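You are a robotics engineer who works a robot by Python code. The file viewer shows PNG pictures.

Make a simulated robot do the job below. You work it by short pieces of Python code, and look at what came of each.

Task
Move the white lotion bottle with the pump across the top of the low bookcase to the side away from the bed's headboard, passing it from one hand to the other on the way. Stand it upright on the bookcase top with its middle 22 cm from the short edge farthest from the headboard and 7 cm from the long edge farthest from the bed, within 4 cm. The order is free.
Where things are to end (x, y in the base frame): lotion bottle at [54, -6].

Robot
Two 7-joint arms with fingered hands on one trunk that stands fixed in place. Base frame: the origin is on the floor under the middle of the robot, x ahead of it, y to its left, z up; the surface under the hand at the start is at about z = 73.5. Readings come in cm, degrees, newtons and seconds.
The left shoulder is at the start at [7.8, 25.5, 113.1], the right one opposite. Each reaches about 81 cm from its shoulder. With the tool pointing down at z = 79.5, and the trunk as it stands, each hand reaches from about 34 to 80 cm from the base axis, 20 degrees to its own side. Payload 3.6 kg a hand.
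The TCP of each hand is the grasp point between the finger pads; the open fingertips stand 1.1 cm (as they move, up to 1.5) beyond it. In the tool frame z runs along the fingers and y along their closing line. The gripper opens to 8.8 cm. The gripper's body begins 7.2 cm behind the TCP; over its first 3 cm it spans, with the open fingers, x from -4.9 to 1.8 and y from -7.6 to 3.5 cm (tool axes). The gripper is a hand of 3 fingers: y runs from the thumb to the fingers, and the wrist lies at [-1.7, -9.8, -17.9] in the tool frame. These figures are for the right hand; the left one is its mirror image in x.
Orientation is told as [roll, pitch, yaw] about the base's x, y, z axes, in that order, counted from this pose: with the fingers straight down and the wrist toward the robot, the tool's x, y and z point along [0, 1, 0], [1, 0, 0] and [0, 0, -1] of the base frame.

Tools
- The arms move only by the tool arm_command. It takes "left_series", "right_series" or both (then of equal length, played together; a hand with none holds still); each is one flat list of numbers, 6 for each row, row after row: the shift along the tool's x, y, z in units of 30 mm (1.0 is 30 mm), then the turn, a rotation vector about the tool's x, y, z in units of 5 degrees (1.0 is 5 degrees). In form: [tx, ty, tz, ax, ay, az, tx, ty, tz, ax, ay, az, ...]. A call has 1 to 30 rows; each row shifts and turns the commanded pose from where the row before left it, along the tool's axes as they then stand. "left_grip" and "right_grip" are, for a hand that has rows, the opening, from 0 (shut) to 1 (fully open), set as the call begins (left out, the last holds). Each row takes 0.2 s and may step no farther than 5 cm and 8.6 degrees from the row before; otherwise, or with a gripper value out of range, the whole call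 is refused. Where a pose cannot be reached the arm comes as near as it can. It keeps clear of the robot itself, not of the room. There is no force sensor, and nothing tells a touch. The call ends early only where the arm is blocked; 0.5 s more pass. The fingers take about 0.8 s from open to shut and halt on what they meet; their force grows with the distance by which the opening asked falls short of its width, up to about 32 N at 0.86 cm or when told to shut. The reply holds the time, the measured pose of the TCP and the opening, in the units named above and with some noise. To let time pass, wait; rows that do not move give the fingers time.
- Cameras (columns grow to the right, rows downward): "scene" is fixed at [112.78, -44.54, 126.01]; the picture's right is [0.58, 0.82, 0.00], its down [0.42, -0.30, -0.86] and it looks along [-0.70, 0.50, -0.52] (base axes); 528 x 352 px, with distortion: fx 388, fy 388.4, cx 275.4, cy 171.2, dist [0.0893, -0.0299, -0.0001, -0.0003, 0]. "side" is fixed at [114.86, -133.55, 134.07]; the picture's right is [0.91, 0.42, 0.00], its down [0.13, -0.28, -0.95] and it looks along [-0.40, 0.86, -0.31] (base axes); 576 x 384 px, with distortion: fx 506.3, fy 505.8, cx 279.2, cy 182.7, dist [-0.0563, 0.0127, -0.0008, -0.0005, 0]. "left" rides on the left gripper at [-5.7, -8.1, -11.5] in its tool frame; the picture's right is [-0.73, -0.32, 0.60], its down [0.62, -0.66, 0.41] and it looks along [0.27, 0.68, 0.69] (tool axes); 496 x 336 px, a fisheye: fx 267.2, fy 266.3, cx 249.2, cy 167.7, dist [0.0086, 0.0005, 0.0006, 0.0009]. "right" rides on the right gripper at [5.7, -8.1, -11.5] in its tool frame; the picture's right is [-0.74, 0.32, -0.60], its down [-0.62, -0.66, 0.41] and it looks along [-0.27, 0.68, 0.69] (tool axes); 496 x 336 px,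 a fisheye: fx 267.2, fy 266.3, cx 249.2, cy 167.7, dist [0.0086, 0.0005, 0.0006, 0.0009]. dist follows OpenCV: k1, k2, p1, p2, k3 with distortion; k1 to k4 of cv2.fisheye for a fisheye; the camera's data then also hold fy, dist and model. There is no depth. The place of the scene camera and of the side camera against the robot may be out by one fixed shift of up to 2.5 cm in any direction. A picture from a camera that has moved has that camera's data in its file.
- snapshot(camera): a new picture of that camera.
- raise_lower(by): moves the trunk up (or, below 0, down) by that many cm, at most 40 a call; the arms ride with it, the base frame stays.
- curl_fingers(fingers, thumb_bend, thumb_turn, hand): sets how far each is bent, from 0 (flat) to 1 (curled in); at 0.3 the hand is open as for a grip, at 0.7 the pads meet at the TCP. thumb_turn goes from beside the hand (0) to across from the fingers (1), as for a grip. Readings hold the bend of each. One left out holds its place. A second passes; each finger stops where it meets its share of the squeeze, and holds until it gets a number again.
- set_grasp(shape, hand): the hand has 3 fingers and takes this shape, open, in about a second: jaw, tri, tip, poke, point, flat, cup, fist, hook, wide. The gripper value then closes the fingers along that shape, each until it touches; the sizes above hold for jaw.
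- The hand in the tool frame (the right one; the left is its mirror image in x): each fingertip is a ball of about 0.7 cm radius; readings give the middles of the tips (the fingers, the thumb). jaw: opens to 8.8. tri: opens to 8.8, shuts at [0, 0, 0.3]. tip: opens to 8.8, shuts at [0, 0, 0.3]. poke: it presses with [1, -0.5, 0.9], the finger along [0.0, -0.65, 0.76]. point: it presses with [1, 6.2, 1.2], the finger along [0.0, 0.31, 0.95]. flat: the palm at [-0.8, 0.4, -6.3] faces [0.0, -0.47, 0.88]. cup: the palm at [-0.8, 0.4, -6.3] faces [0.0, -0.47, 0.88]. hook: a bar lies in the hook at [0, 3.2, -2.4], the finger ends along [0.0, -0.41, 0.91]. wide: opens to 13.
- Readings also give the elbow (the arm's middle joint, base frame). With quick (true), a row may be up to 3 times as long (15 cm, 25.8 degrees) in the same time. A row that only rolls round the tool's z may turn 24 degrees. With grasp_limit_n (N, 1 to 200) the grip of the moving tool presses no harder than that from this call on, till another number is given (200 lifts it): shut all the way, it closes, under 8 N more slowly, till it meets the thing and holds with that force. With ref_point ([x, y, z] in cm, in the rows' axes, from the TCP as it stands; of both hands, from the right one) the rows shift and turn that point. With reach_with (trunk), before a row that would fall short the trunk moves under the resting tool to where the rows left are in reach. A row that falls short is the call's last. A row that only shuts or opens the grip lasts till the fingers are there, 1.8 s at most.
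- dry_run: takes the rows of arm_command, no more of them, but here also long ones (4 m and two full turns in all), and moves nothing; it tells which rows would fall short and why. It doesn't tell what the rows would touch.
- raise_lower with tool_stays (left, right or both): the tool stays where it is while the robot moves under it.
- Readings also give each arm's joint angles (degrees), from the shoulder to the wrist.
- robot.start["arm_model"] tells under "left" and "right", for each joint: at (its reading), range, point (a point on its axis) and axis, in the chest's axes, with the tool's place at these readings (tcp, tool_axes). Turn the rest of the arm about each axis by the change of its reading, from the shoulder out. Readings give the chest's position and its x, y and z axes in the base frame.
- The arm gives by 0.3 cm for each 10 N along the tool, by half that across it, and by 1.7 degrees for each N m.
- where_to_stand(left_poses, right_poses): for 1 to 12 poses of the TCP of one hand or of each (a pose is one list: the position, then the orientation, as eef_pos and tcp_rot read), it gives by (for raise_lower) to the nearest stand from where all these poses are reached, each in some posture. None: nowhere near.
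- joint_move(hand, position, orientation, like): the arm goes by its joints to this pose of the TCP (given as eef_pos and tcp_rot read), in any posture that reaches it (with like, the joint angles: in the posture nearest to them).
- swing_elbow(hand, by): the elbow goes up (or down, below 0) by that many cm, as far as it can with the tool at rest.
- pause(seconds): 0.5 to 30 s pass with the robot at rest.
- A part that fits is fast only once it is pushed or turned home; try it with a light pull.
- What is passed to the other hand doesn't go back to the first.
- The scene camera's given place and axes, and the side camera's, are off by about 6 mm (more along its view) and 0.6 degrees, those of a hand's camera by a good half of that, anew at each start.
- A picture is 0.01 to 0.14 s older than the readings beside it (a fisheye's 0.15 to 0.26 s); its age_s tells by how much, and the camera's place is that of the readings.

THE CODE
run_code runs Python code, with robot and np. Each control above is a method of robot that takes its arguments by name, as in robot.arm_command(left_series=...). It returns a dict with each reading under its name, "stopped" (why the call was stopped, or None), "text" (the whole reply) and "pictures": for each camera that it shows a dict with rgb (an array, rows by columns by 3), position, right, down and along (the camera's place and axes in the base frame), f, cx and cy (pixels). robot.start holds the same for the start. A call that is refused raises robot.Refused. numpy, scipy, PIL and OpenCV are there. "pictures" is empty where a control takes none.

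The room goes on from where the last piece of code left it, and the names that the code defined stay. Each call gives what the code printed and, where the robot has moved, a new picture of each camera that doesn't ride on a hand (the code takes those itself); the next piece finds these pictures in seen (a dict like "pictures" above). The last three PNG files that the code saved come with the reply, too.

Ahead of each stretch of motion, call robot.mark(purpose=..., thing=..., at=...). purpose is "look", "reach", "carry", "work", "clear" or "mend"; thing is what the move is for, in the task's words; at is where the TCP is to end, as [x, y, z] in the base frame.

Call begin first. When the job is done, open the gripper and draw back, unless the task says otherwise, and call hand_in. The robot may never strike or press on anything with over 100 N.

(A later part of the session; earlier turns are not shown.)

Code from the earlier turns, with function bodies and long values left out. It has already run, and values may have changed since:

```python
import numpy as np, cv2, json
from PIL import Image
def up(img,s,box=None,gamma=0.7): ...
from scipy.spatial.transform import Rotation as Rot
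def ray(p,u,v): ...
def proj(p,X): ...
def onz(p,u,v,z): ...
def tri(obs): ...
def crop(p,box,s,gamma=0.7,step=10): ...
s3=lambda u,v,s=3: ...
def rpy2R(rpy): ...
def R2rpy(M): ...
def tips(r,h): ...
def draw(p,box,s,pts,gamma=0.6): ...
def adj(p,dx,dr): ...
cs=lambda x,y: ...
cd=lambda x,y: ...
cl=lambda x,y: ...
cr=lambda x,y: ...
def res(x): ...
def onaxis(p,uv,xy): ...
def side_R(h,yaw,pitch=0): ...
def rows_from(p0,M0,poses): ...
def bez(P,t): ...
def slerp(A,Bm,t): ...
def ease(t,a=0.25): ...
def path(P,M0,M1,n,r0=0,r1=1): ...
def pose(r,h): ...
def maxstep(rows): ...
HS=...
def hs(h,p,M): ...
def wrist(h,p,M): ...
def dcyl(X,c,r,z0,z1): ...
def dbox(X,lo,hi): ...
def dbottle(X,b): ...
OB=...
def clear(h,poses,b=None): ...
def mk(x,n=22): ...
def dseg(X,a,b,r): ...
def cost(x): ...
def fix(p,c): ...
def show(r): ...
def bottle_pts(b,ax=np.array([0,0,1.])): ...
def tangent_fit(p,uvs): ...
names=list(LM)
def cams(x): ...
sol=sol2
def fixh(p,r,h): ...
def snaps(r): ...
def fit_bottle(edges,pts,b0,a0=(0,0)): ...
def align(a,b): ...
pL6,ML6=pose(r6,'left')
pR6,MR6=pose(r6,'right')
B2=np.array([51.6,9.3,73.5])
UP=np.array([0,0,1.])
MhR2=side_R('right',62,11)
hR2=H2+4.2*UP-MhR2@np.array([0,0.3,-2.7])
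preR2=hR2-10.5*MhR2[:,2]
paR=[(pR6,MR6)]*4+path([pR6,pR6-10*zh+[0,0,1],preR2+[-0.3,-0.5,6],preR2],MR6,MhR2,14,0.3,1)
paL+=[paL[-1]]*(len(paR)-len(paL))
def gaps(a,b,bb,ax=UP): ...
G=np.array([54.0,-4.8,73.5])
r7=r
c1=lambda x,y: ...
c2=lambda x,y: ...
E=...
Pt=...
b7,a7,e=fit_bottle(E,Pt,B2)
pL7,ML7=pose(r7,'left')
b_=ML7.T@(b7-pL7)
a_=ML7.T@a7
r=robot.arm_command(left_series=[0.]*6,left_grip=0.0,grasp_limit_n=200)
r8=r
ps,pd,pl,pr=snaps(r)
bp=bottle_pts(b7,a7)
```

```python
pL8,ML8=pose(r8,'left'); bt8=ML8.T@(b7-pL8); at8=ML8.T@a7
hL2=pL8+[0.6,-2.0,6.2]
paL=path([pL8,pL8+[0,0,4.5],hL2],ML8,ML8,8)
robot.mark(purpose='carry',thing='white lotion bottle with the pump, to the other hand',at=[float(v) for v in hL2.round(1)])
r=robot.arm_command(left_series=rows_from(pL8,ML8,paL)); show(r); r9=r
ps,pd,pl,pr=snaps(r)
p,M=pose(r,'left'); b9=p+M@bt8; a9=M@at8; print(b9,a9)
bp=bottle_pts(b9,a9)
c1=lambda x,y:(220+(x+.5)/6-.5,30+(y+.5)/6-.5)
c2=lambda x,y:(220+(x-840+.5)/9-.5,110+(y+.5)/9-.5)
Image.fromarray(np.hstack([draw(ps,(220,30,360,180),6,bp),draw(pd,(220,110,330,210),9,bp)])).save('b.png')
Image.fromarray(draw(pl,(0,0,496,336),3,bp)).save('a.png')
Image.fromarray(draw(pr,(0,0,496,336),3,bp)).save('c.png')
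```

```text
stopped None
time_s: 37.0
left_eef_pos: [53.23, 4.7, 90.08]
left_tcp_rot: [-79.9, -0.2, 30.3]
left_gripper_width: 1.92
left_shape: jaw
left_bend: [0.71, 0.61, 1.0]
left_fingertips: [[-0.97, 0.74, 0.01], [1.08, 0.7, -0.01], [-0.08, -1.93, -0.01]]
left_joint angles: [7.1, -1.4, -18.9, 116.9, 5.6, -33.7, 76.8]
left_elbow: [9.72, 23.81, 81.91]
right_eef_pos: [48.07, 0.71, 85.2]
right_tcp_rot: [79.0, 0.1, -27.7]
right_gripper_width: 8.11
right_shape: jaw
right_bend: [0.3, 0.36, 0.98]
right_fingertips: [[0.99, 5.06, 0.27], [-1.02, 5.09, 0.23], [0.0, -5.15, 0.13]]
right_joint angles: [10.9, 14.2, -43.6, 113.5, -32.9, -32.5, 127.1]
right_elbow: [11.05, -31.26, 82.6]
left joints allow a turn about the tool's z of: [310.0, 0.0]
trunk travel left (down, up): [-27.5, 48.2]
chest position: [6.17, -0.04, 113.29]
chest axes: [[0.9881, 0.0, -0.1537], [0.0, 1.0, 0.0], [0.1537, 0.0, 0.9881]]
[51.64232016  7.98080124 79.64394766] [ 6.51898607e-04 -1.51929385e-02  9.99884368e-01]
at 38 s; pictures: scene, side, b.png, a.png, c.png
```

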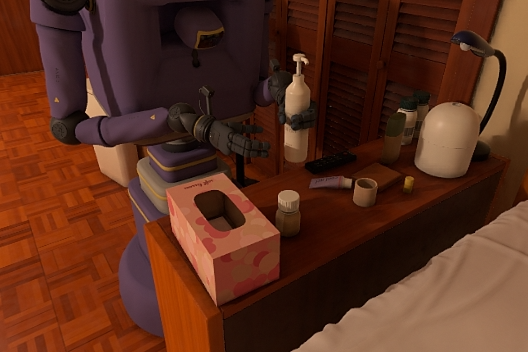

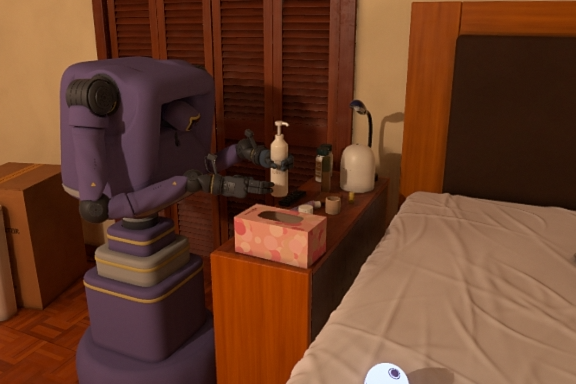

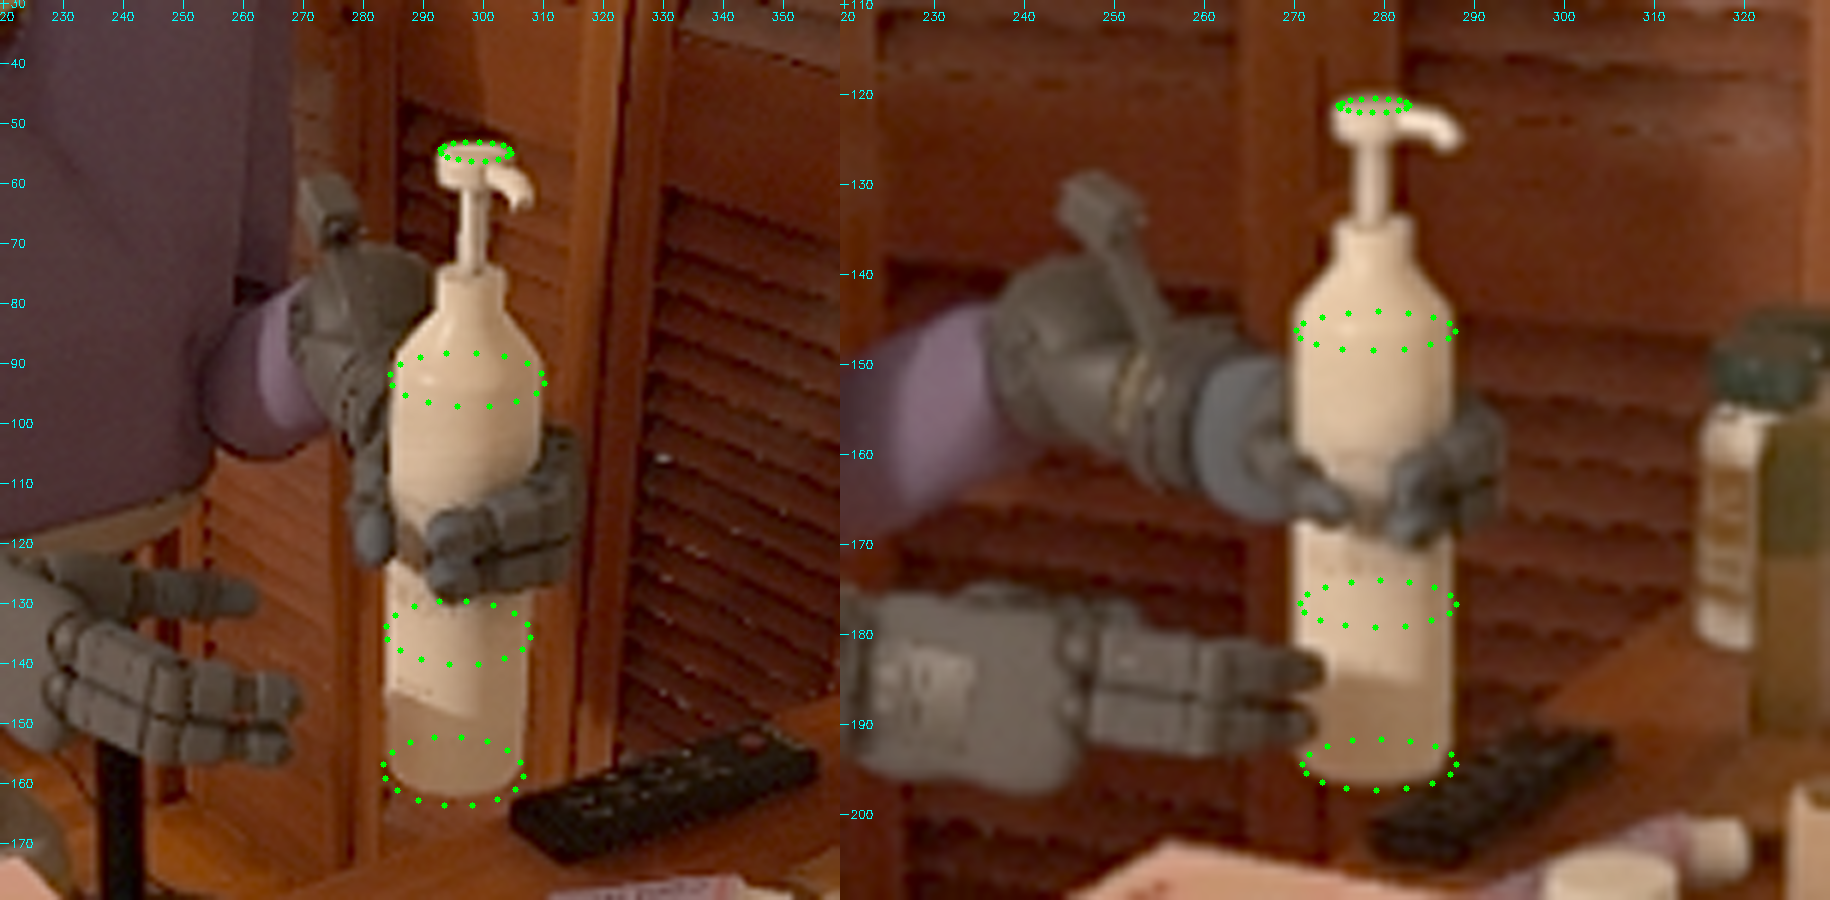

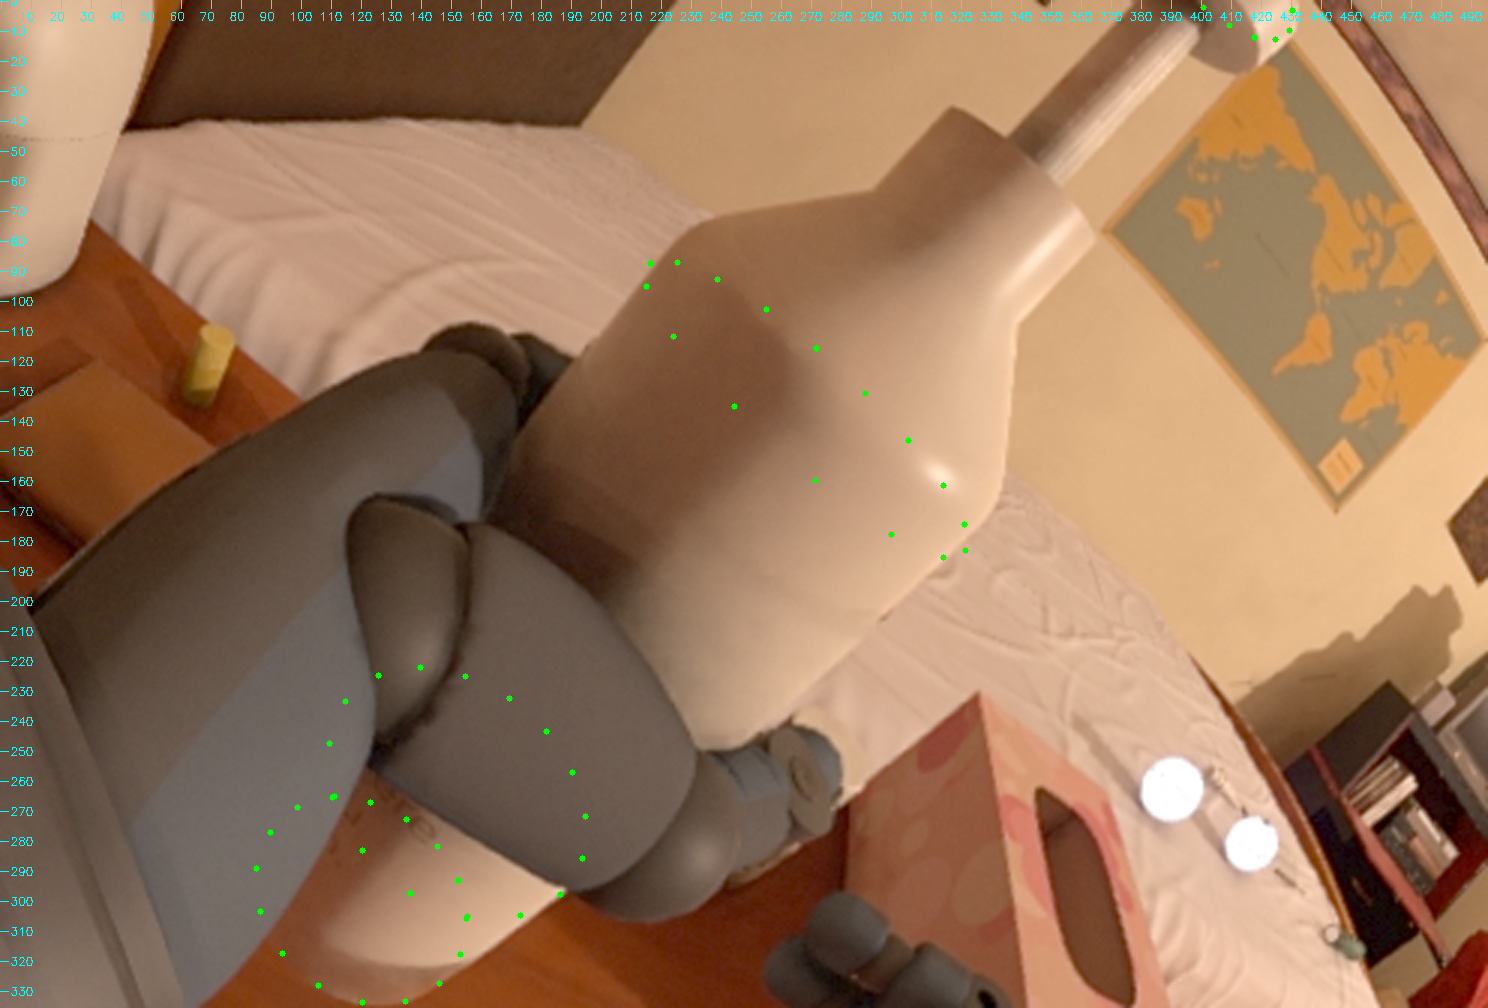

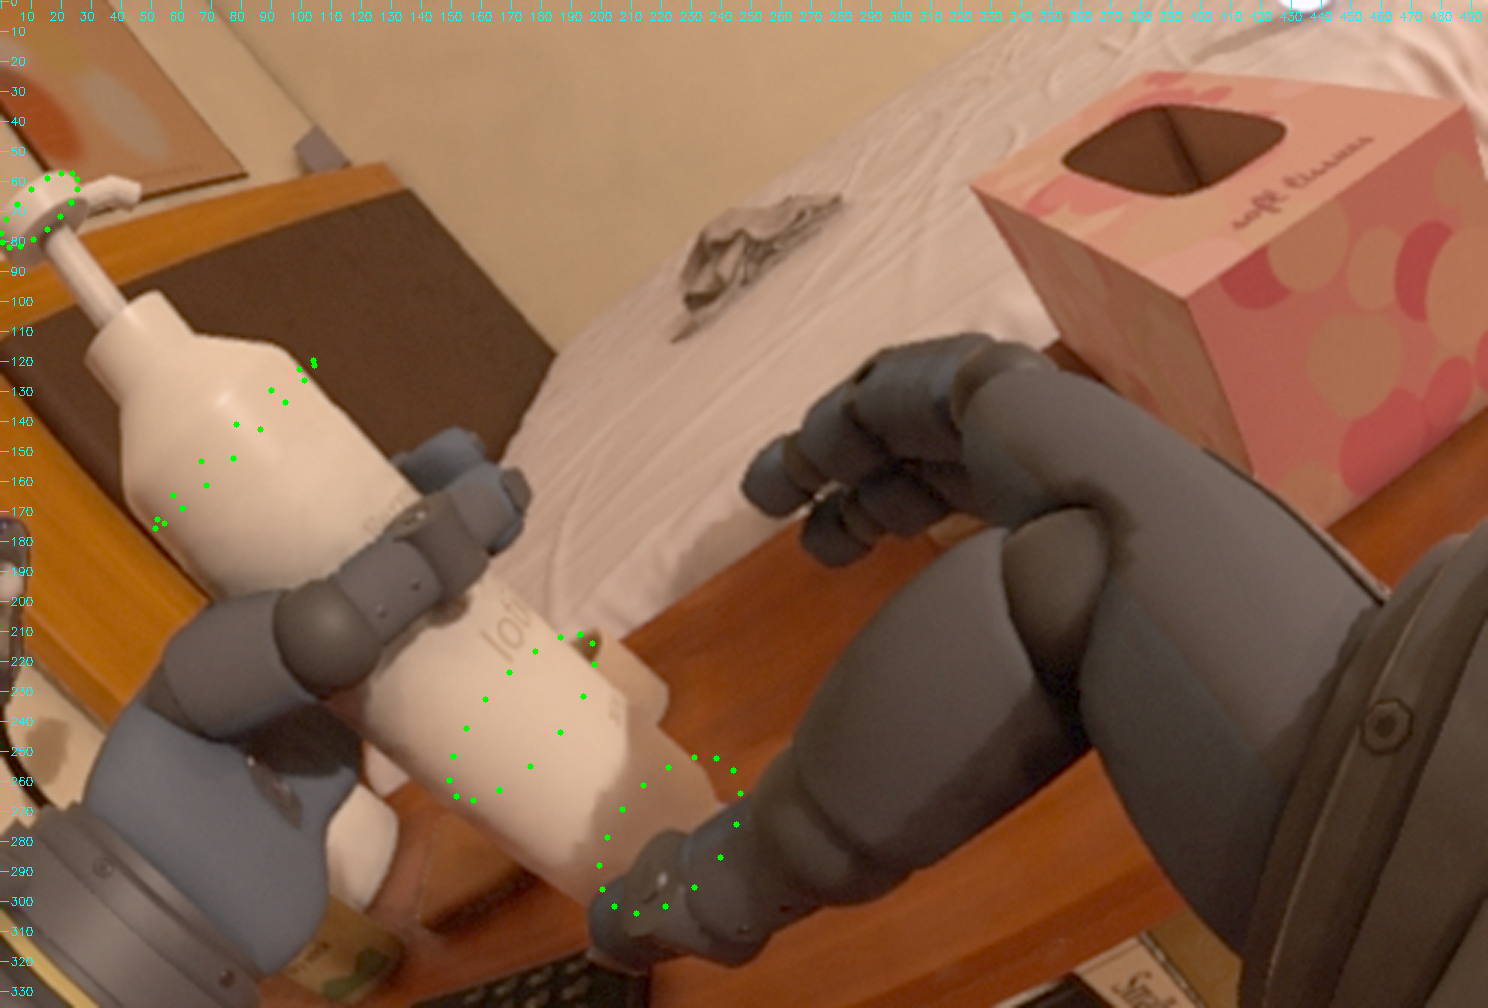

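```python
E=[(ps,c1(*u),2.75,1) for u in [(392,385),(386,620),(384,750),(542,385),(532,620),(525,760)]]+[(pd,c2(*u),2.75,1) for u in [(1294,325),(1293,560),(1294,620),(1452,325),(1453,580),(1453,740)]]
E+=[(pl,s3(*u),2.75,1) for u in [(650,275),(590,340),(950,552),(800,700),(540,910)]]+[(pr,s3(*u),2.75,1) for u in [(330,400),(390,468),(520,598),(690,765),(190,578),(400,765),(560,885)]]
Pt=[(ps,c1(473,152),23.8,1),(pd,c2(1368,104),23.8,1),(ps,c1(471,270),19.6,1),(pd,c2(1373,219),19.6,1),(pr,s3(124,325),19.6,1),(pl,s3(1024,170),19.6,1)]
b9,a9,e=fit_bottle(E,Pt,b9); print(b9,a9,np.abs(e).max())
pL9,ML9=pose(r9,'left'); pR9,MR9=pose(r9,'right')
MhR2=align(UP,a9)@side_R('right',62,10); hR2=b9+4.3*a9-MhR2@np.array([0,0.25,-3.3])
paR=path([pR9,hR2-7.5*MhR2[:,2],hR2-4*MhR2[:,2],hR2],MR9,MhR2,11)
g=[gaps((pL9,ML9),x,b9,a9) for x in paR]; print(hR2,g)
rr=rows_from(pR9,MR9,paR); d=robot.dry_run(right_series=rr); print(d['text'])
if 'every row is in reach' in d['text'] and min(x[0] for x in g)>1.2 and np.abs(e).max()<0.4:
    robot.mark(purpose='reach',thing='white lotion bottle with the pump, held by the left hand',at=[float(v) for v in hR2.round(1)])
    r=robot.arm_command(right_series=rr); print(r['stopped'],r['right_eef_pos'],r['right_tcp_rot'],r['left_eef_pos'],r['left_gripper_width'])
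    if r['stopped'] is None and np.linalg.norm(np.array(r['right_eef_pos'])-hR2)<0.5:
        r=robot.arm_command(right_series=[0.]*6,right_grip=0.0,grasp_limit_n=200); print(r['time_s'],r['right_gripper_width'],r['right_bend'])
        r=robot.pause(seconds=1.5)
    show(r); r10=r
    ps,pd,pl,pr=snaps(r)
    bp=bottle_pts(b9,a9)
    Image.fromarray(np.hstack([draw(ps,(220,30,360,180),6,bp),draw(pd,(220,110,330,210),9,bp)])).save('b.png')
    Image.fromarray(np.vstack([draw(pl,(0,0,496,336),2,bp),draw(pr,(0,0,496,336),2,bp)])).save('c.png')
```

```text
[51.2482956   8.38664347 79.80750095] [ 0.01413056 -0.03439657  0.99930836] 0.22
[52.60653801 11.24382741 83.6161808 ] [(4.6, [10, 0], -0.3, 5.4), (4.4, [10, 2], -0.3, 4.8), (4.1, [10, 2], -0.3, 3.8), (3.7, [10, 6], -0.3, 2.8), (3.0, [10, 6], -0.3, 2.0), (2.5, [10, 8], -0.3, 1.4), (2.0, [10, 8], -0.3, 1.2), (2.0, [10, 8], -0.3, 1.1), (2.1, [10, 14], -0.3, 0.6), (2.2, [16, 18], -0.3, 0.2), (2.0, [16, 18], -0.3, 0.2)]
every row is in reach
right fingertips at the last pose, as now bent (base frame): [[57.4, 9.3, 84.3], [57.3, 9.0, 82.4], [48.2, 13.8, 83.6]]
None [52.59, 11.31, 83.5] [81.1, 1.4, -28.3] [53.13, 4.85, 90.1] 1.78
44.6 3.54 [0.56, 0.52, 1.0]
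stopped None
time_s: 46.1
left_eef_pos: [53.14, 4.84, 90.1]
left_tcp_rot: [-80.1, 0.0, 30.7]
left_gripper_width: 1.78
left_shape: jaw
left_bend: [0.71, 0.62, 1.0]
left_fingertips: [[-1.01, 0.79, 0.01], [1.01, 0.71, -0.02], [-0.11, -1.74, -0.06]]
left_joint angles: [6.9, -1.7, -18.8, 116.9, 5.3, -33.8, 76.8]
left_elbow: [9.34, 23.87, 81.67]
right_eef_pos: [52.57, 11.32, 83.49]
right_tcp_rot: [81.2, 1.4, -28.4]
right_gripper_width: 2.41
right_shape: jaw
right_bend: [0.67, 0.59, 1.0]
right_fingertips: [[1.0, 1.31, -0.06], [-1.1, 1.35, 0.02], [0.1, -1.67, 0.02]]
right_joint angles: [21.1, -3.1, -48.8, 89.0, -49.1, -30.5, 141.9]
right_elbow: [16.51, -21.42, 83.05]
trunk travel left (down, up): [-27.5, 48.2]
chest position: [6.17, -0.0, 113.31]
chest axes: [[0.9881, 0.0, -0.1536], [0.0, 1.0, -0.0003], [0.1536, 0.0003, 0.9881]]
at 46 s; pictures: scene, side, b.png, c.png
```

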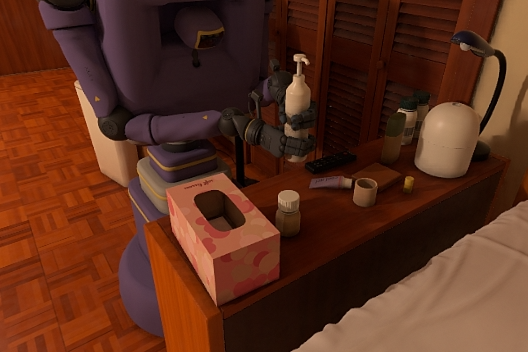

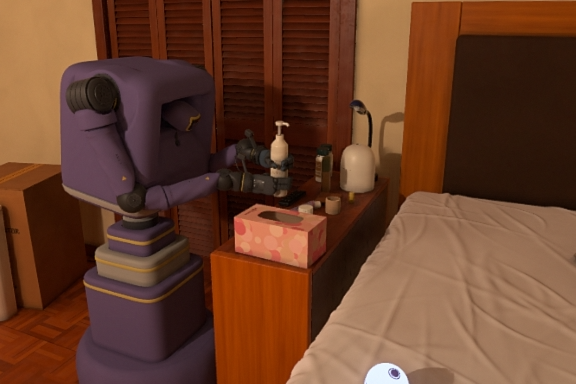

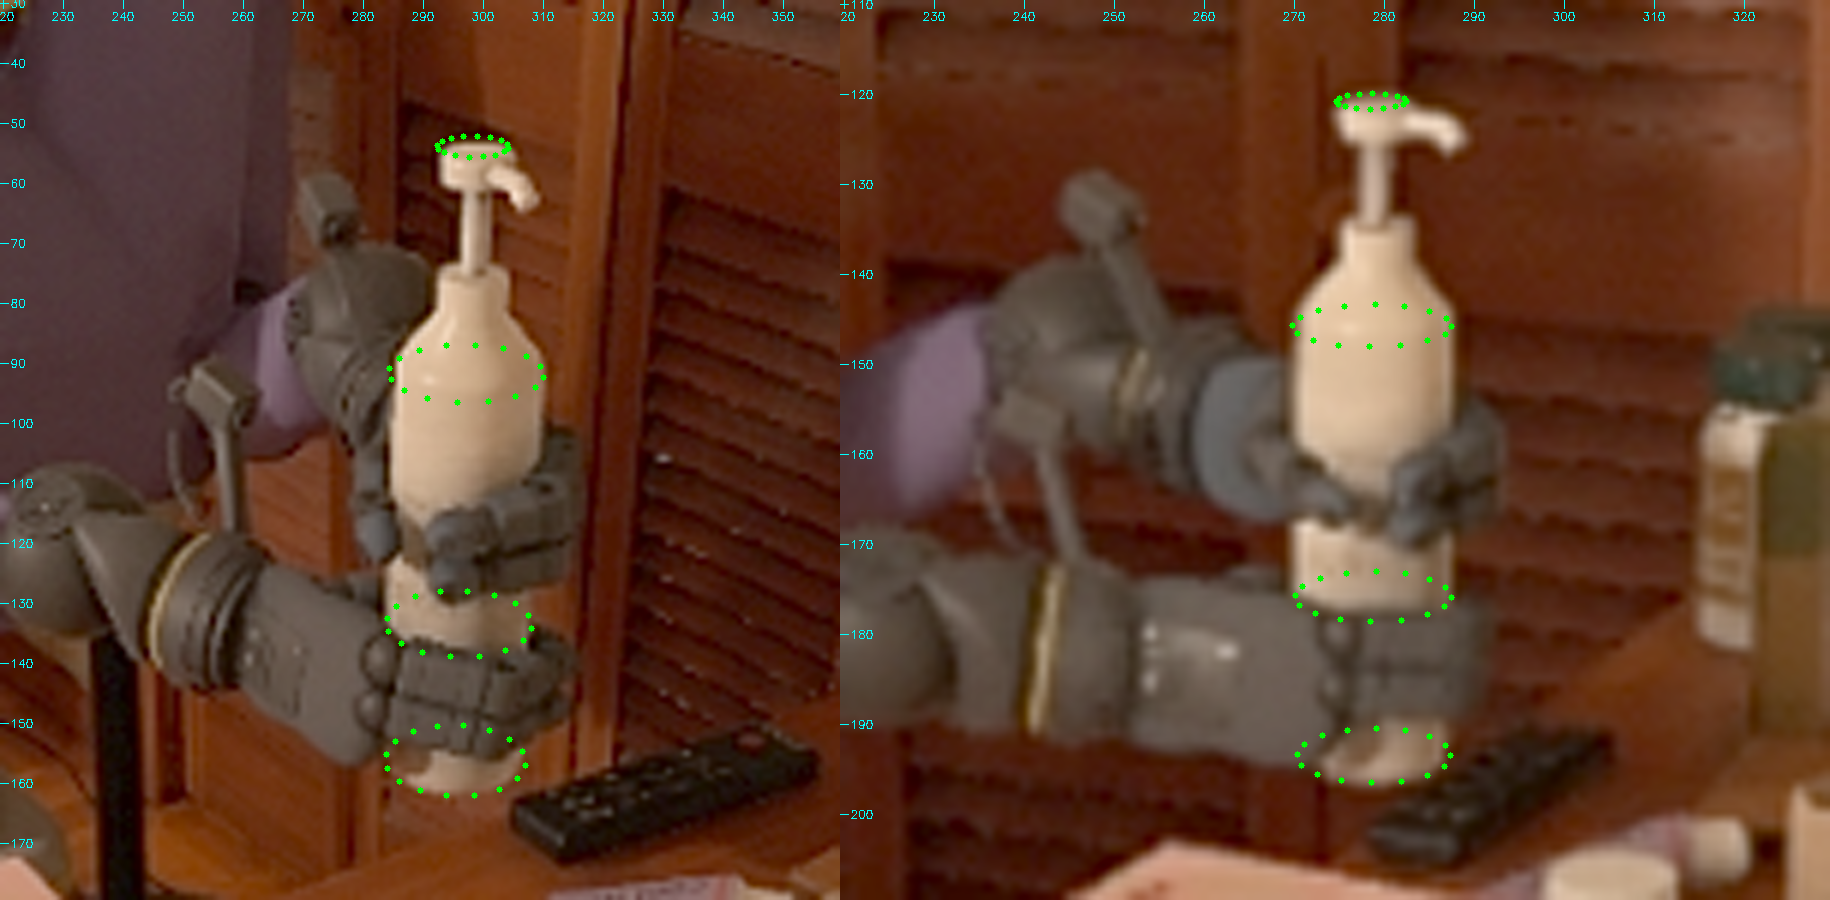

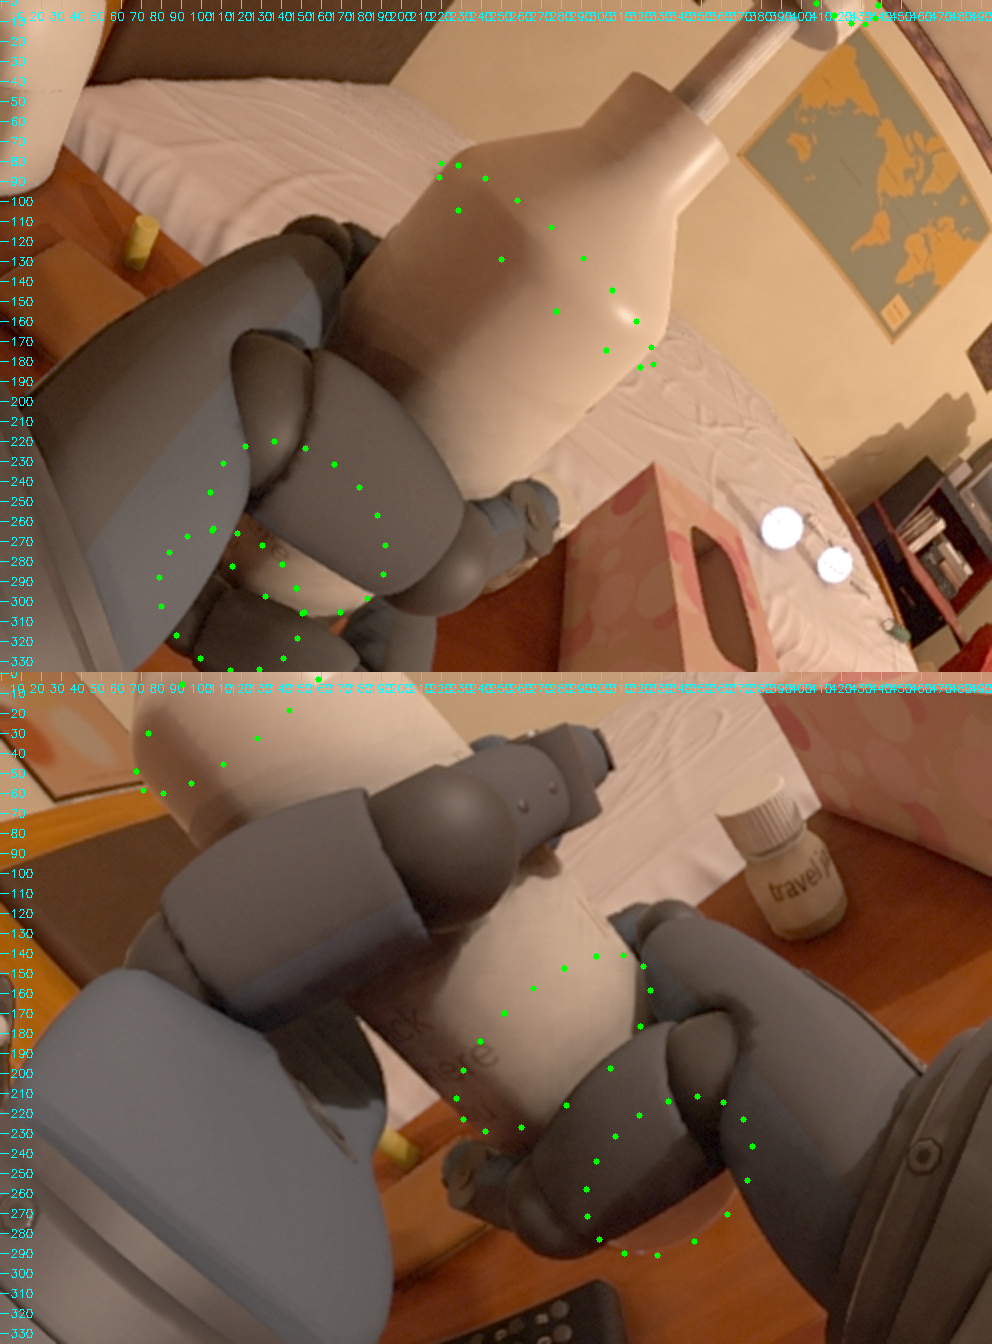

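```python
pL10,ML10=pose(r10,'left'); pR10,MR10=pose(r10,'right')
zt=ML10[:,2]
endL=pL10-14*zt+[1.5,2.5,0]
paL=path([pL10,pL10-7*zt,pL10-10*zt,endL],ML10,ML10,10)
g=[gaps(x,(pR10,MR10),b9,a9) for x in paL]; print(endL,g,clear('left',paL))
rl=rows_from(pL10,ML10,paL); d=robot.dry_run(left_series=rl); print(d['text'])
if 'every row is in reach' in d['text'] and min(x[0] for x in g)>1.0:
    robot.mark(purpose='clear',thing='white lotion bottle with the pump, now in the right hand',at=[float(v) for v in endL.round(1)])
    r=robot.arm_command(left_series=[0.]*6,left_grip=1.0); print(r['stopped'],r['left_gripper_width'],r['right_gripper_width'])
    if r['left_gripper_width']>7.8 and r['right_gripper_width']>1.0:
        r=robot.arm_command(left_series=rl)
    show(r); r11=r
    ps,pd,pl,pr=snaps(r)
    bp=bottle_pts(b9,a9)
    Image.fromarray(np.hstack([draw(ps,(220,30,360,180),6,bp),draw(pd,(220,110,330,210),9,bp)])).save('b.png')
    Image.fromarray(draw(pl,(0,0,496,336),3,bp)).save('a.png')
    Image.fromarray(draw(pr,(0,0,496,336),3,bp)).save('c.png')
```

```text
[47.59883174 19.19867889 92.5070074 ] [(2.3, [16, 18], 0.1, 0.2), (2.8, [10, 14], 0.8, 0.2), (2.3, [11, 18], 1.4, 0.2), (2.2, [10, 18], 1.9, 0.2), (2.3, [10, 18], 3.1, 0.2), (3.2, [10, 18], 4.2, 0.2), (4.6, [10, 18], 5.4, 0.2), (6.2, [10, 18], 6.8, 0.2), (7.5, [10, 18], 7.8, 0.2), (7.9, [10, 18], 8.2, 0.2)] {'green': 10.0, 'trunk': 6.9, 'nozzle': 5.8}
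every row is in reach
left fingertips at the last pose, as now bent (base frame): [[48.5, 19.4, 93.7], [48.4, 19.7, 91.7], [46.3, 18.3, 92.8]]
None 8.81 2.33
stopped None
time_s: 50.1
left_eef_pos: [47.98, 19.4, 92.62]
left_tcp_rot: [-79.9, -0.3, 30.0]
left_gripper_width: 8.81
left_shape: jaw
left_bend: [0.3, 0.34, 0.97]
left_fingertips: [[-1.08, 5.11, 0.37], [0.94, 5.12, 0.41], [-0.04, -5.09, 0.12]]
left_joint angles: [-3.7, 30.7, -7.2, 132.5, 20.8, -29.4, 92.3]
left_elbow: [4.9, 41.21, 86.07]
right_eef_pos: [52.68, 11.38, 83.59]
right_tcp_rot: [81.2, 1.4, -28.1]
right_gripper_width: 2.29
right_shape: jaw
right_bend: [0.68, 0.6, 1.0]
right_fingertips: [[0.99, 1.18, 0.04], [-1.0, 1.19, -0.03], [0.07, -1.74, 0.03]]
right_joint angles: [21.3, -2.9, -48.8, 88.9, -48.7, -30.0, 141.9]
right_elbow: [16.71, -21.68, 83.41]
left joints allow a turn about the tool's z of: [330.0, -120.0]
trunk travel left (down, up): [-27.5, 48.2]
chest position: [6.16, 0.06, 113.27]
chest axes: [[0.9881, -0.0001, -0.1537], [0.0, 1.0, -0.0009], [0.1537, 0.0009, 0.9881]]
at 50 s; pictures: scene, side, b.png, a.png, c.png
```

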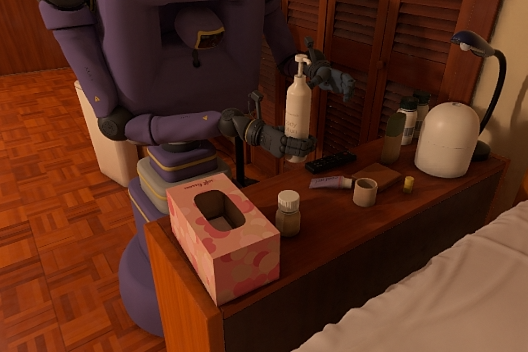

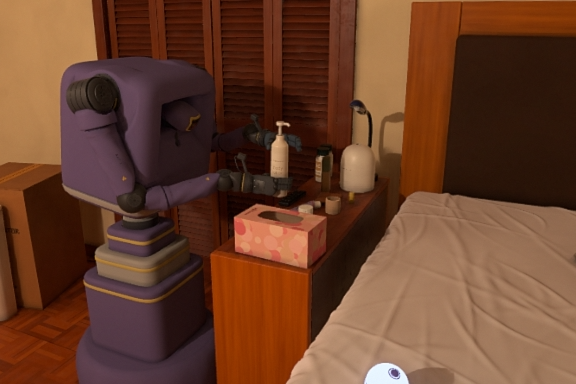

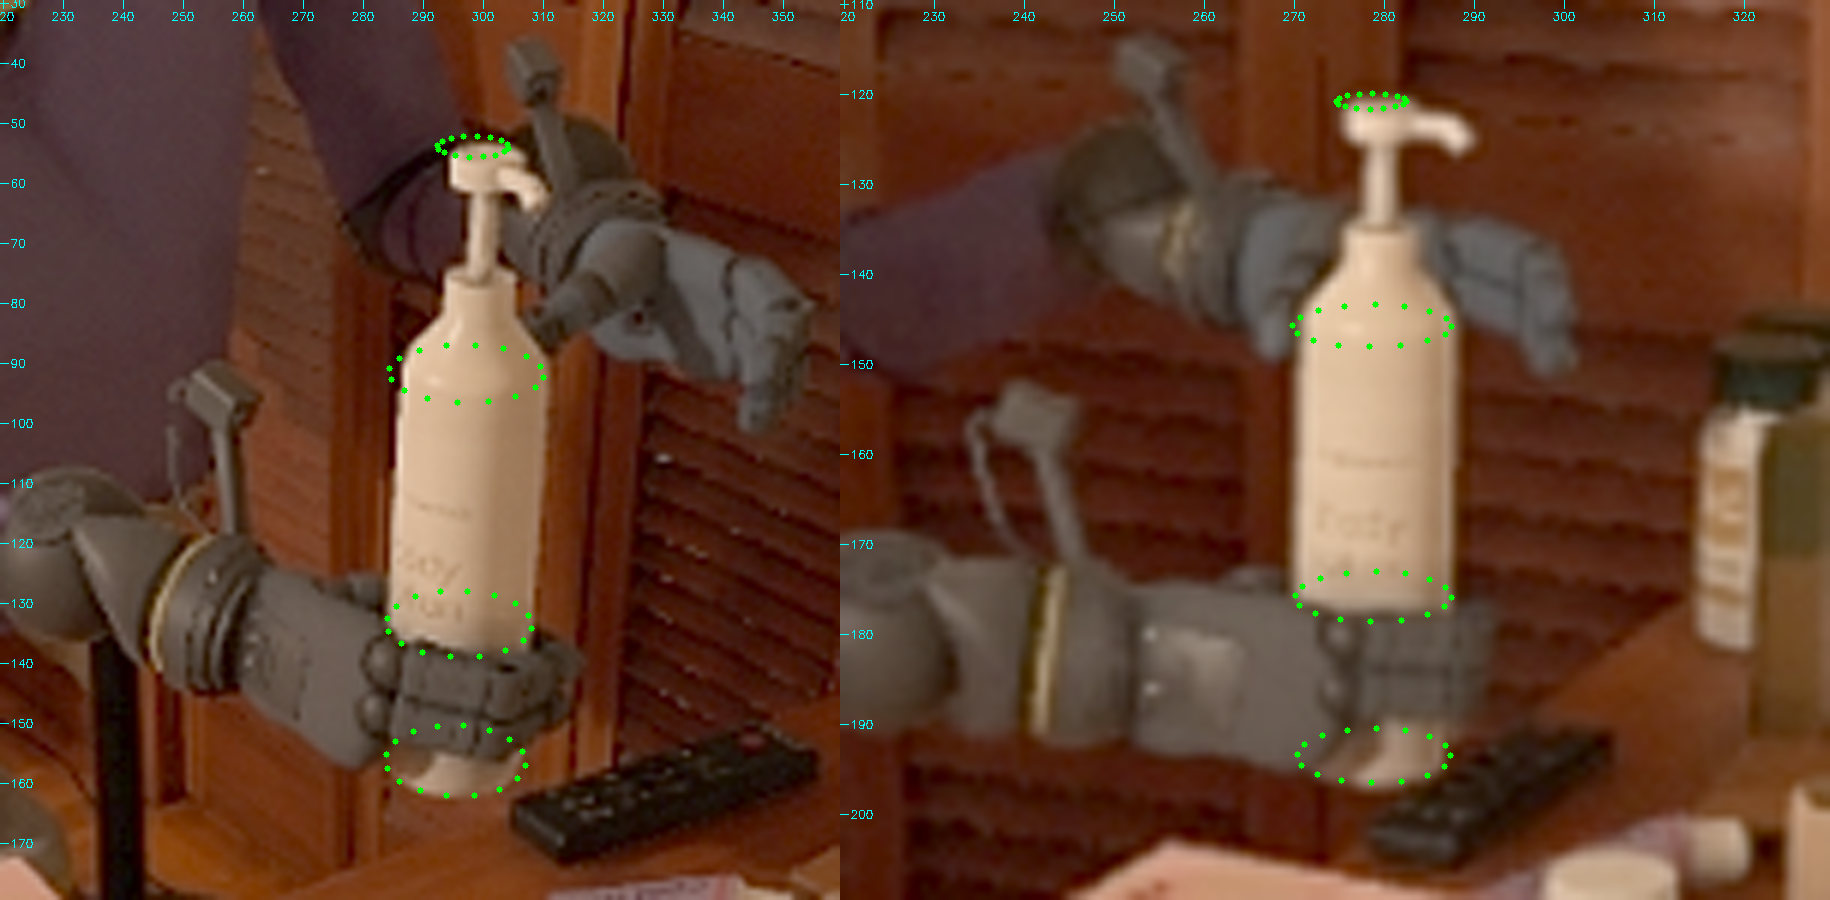

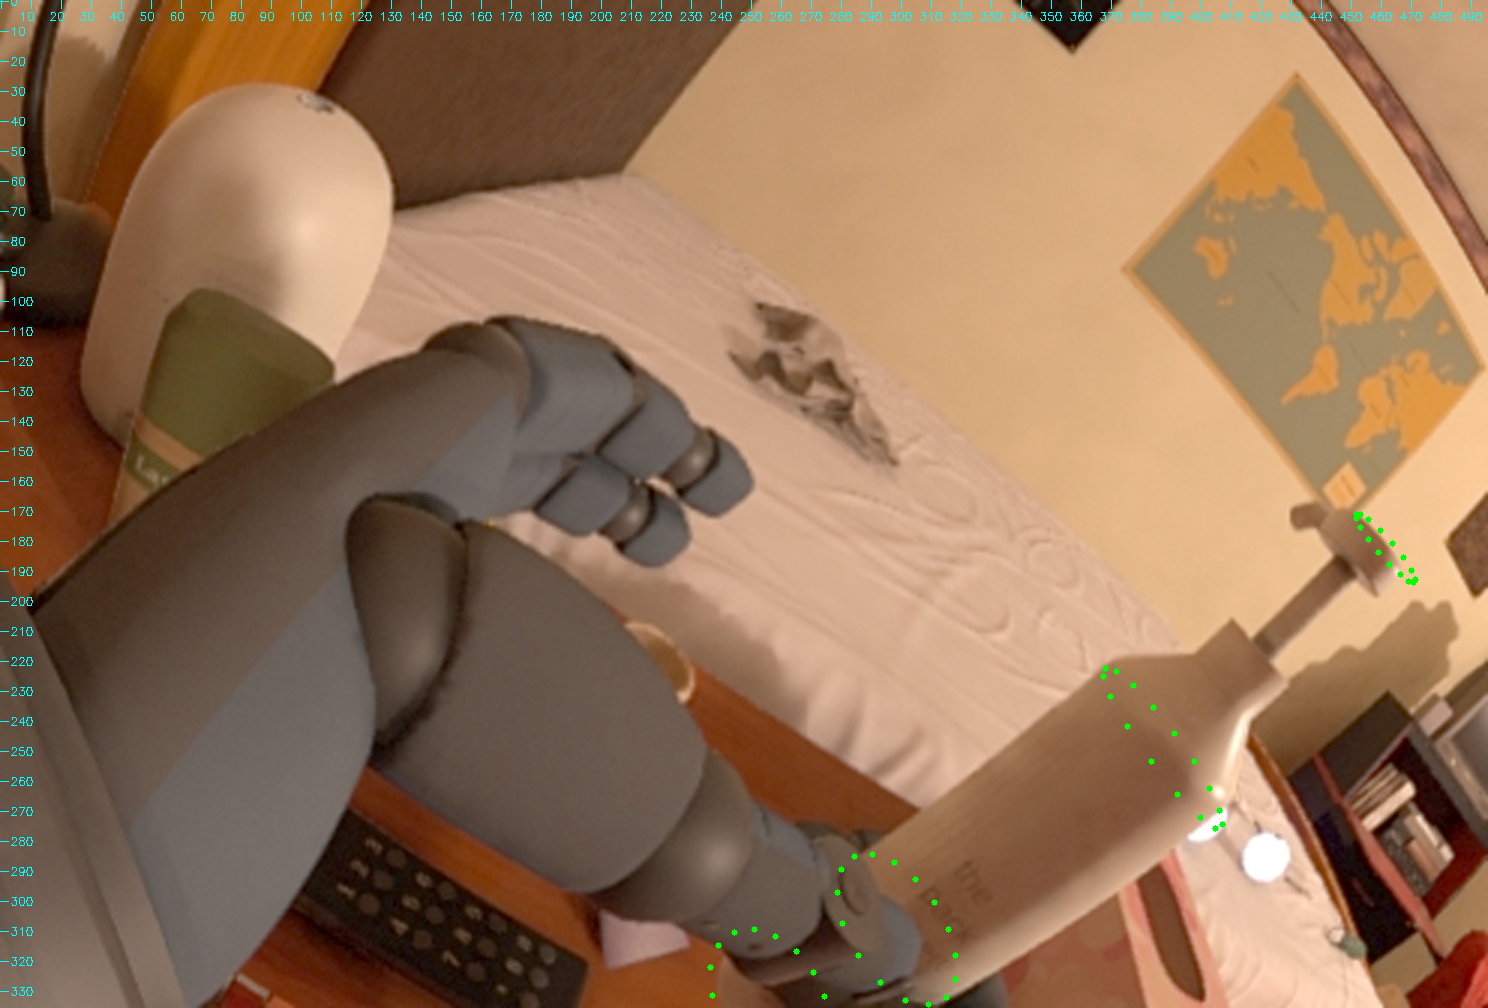

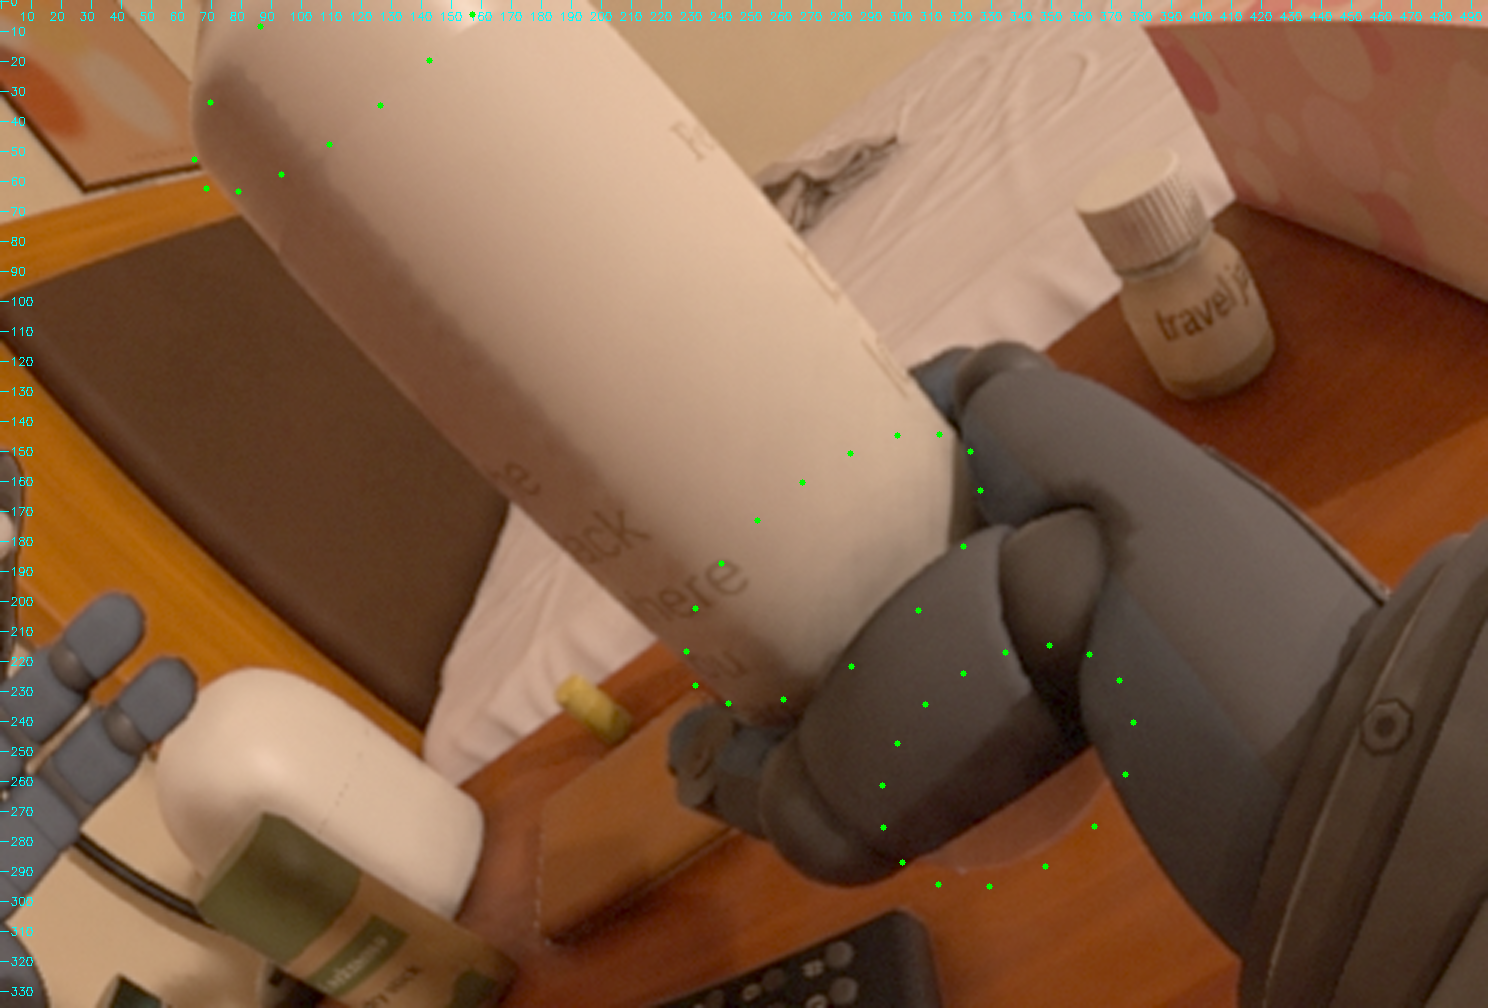

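```python
E=[(ps,c1(*u),2.75,1) for u in [(402,385),(395,510),(389,620),(550,390),(541,510),(534,620)]]+[(pd,c2(*u),2.75,1) for u in [(1298,330),(1295,470),(1293,590),(1458,330),(1456,470),(1454,590)]]
E+=[(pl,s3(*u),2.75,1) for u in [(1080,683),(920,808),(1170,842),(990,976)]]+[(pr,s3(*u),2.75,1) for u in [(620,28),(760,188),(905,365),(240,215),(430,420),(650,630)]]
Pt=[(ps,c1(485,153),23.8,1),(pd,c2(1378,105),23.8,1),(ps,c1(481,275),19.6,1),(pd,c2(1381,227),19.6,1),(pl,s3(1258,652),19.6,1),(pl,s3(1368,544),23.8,1)]
b11,a11,e=fit_bottle(E,Pt,b9); print(b11,a11,e)
pR11,MR11=pose(r11,'right'); btR=MR11.T@(b11-pR11); atR=MR11.T@a11; print(atR,btR+atR*(-btR[0]/atR[0]),-btR[0]/atR[0])
X2=dict(zip(names,sol.x[27:].reshape(-1,3))); print({k:X2[k].round(1) for k in ['box2','box3','box4','cn','boxb']})
def dtissue(X):
    c=X2['box3']; u=X2['box4']-c; u[2]=0; Lx=np.linalg.norm(u); u/=Lx; v=np.array([-u[1],u[0],0])
    Y=np.stack([(X-c)@u,(X-c)@v,X[:,2]],1); return dbox(Y,[0,-11.8,73],[Lx,0,83.6])
OB['tissue']=dtissue
HS0=HS.copy()
def set_open(w):
    global HS
    HS=HS0.copy(); k=(8.8-w)/2; f=np.clip((HS0[:,2]+8.5)/8.8,0,1)
    HS[:10,1]-=k*f[:10]; HS[10:14,1]+=k*f[10:14]
for gy in (-5.0,):
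  G=np.array([54.0,gy,73.55])
  for turn in (-42,-38,-34):
    Ms=Rot.from_euler('z',turn,degrees=True).as_matrix()@align(a11,UP)@MR11; sR=G-Ms@btR
    for w in (8.8,7.6):
        set_open(w); ret=path([sR,sR-3*Ms[:,2]+2*UP,sR-6*Ms[:,2]+7*UP,sR-10.5*Ms[:,2]+8*UP],Ms,Ms,20)
        print(turn,w,sR.round(1),clear('right',[(sR,Ms)],G),clear('right',ret,G))
    print(robot.dry_run(right_series=rows_from(pR11,MR11,[(sR+3*UP,Ms),(sR,Ms)]+ret[3::4]))['text'].split('\n')[0])
set_open(8.8)
```

```text
[51.29795471  8.21596826 79.59345879] [ 0.02364985 -0.01339778  0.99963052] [-0.24 -0.15 -0.07  0.   -0.01  0.03  0.06  0.12  0.16 -0.02  0.01  0.02
 -0.14 -0.06 -0.25  0.15 -0.04 -0.06 -0.04 -0.15 -0.09 -0.08  0.    0.01
  0.01  0.14  0.06 -0.03 -0.04 -0.07 -0.04 -0.01 -0.    0.02  0.01  0.01
 -0.04  0.01  0.03  0.08]
[ 0.98812054  0.00274142 -0.15365641] [ 0.          0.38111743 -3.48614604] 4.522072237794147
{'box2': array([ 52.8, -23.7,  83.4]), 'box3': array([ 53.6, -12.1,  83.4]), 'box4': array([ 74.9, -13.6,  83.3]), 'cn': array([ 47.4, -27.3,  73.1]), 'boxb': array([ 74.2, -25. ,  73.5])}
-42 8.8 [57.1 -3.5 77.5] {'case': 1.1, 'remote': 11.6, 'tissue': 1.3, 'pill': 3.7, 'bottle': 0.1} {'case': 1.2, 'remote': 11.6, 'tissue': 0.6, 'pill': 3.7, 'trunk': 2.3, 'bottle': 0.1}
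-42 7.6 [57.1 -3.5 77.5] {'case': 1.1, 'tissue': 1.6, 'pill': 3.6, 'bottle': -0.1} {'case': 1.2, 'tissue': 0.9, 'pill': 3.7, 'trunk': 2.3, 'bottle': -0.0}
right hand would fall short: row 2 (row 2: the arm would meet the robot's body; short by 1.1 cm and 0.0 degrees; another posture of the arm reaches the last pose; with reach_with the robot looks for a place from which the rows are in reach)
-38 8.8 [57.  -3.3 77.5] {'case': 1.1, 'remote': 11.5, 'tissue': 1.4, 'pill': 3.3, 'trunk': 11.8, 'bottle': 0.1} {'case': 1.2, 'remote': 11.5, 'tissue': 0.4, 'pill': 3.4, 'trunk': 2.3, 'bottle': 0.1}
-38 7.6 [57.  -3.3 77.5] {'case': 1.1, 'tissue': 1.7, 'pill': 3.3, 'trunk': 11.8, 'bottle': -0.1} {'case': 1.2, 'tissue': 0.7, 'pill': 3.4, 'trunk': 2.3, 'bottle': -0.0}
right hand would fall short: row 2 (row 2: the arm would meet the robot's body; short by 0.5 cm and 0.0 degrees; another posture of the arm reaches the last pose; with reach_with the robot looks for a place from which the rows are in reach)
-34 8.8 [56.9 -3.1 77.5] {'case': 1.1, 'remote': 11.3, 'tissue': 1.5, 'pill': 3.0, 'trunk': 11.6, 'bottle': 0.1} {'case': 1.2, 'remote': 11.4, 'tissue': 0.1, 'pill': 3.0, 'trunk': 2.4, 'bottle': 0.1}
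-34 7.6 [56.9 -3.1 77.5] {'case': 1.1, 'remote': 11.9, 'tissue': 1.8, 'pill': 3.1, 'trunk': 11.6, 'bottle': -0.1} {'case': 1.2, 'remote': 11.9, 'tissue': 0.4, 'pill': 3.1, 'trunk': 2.4, 'bottle': -0.0}
every row is in reach
at 50 s; pictures: scene, side
```

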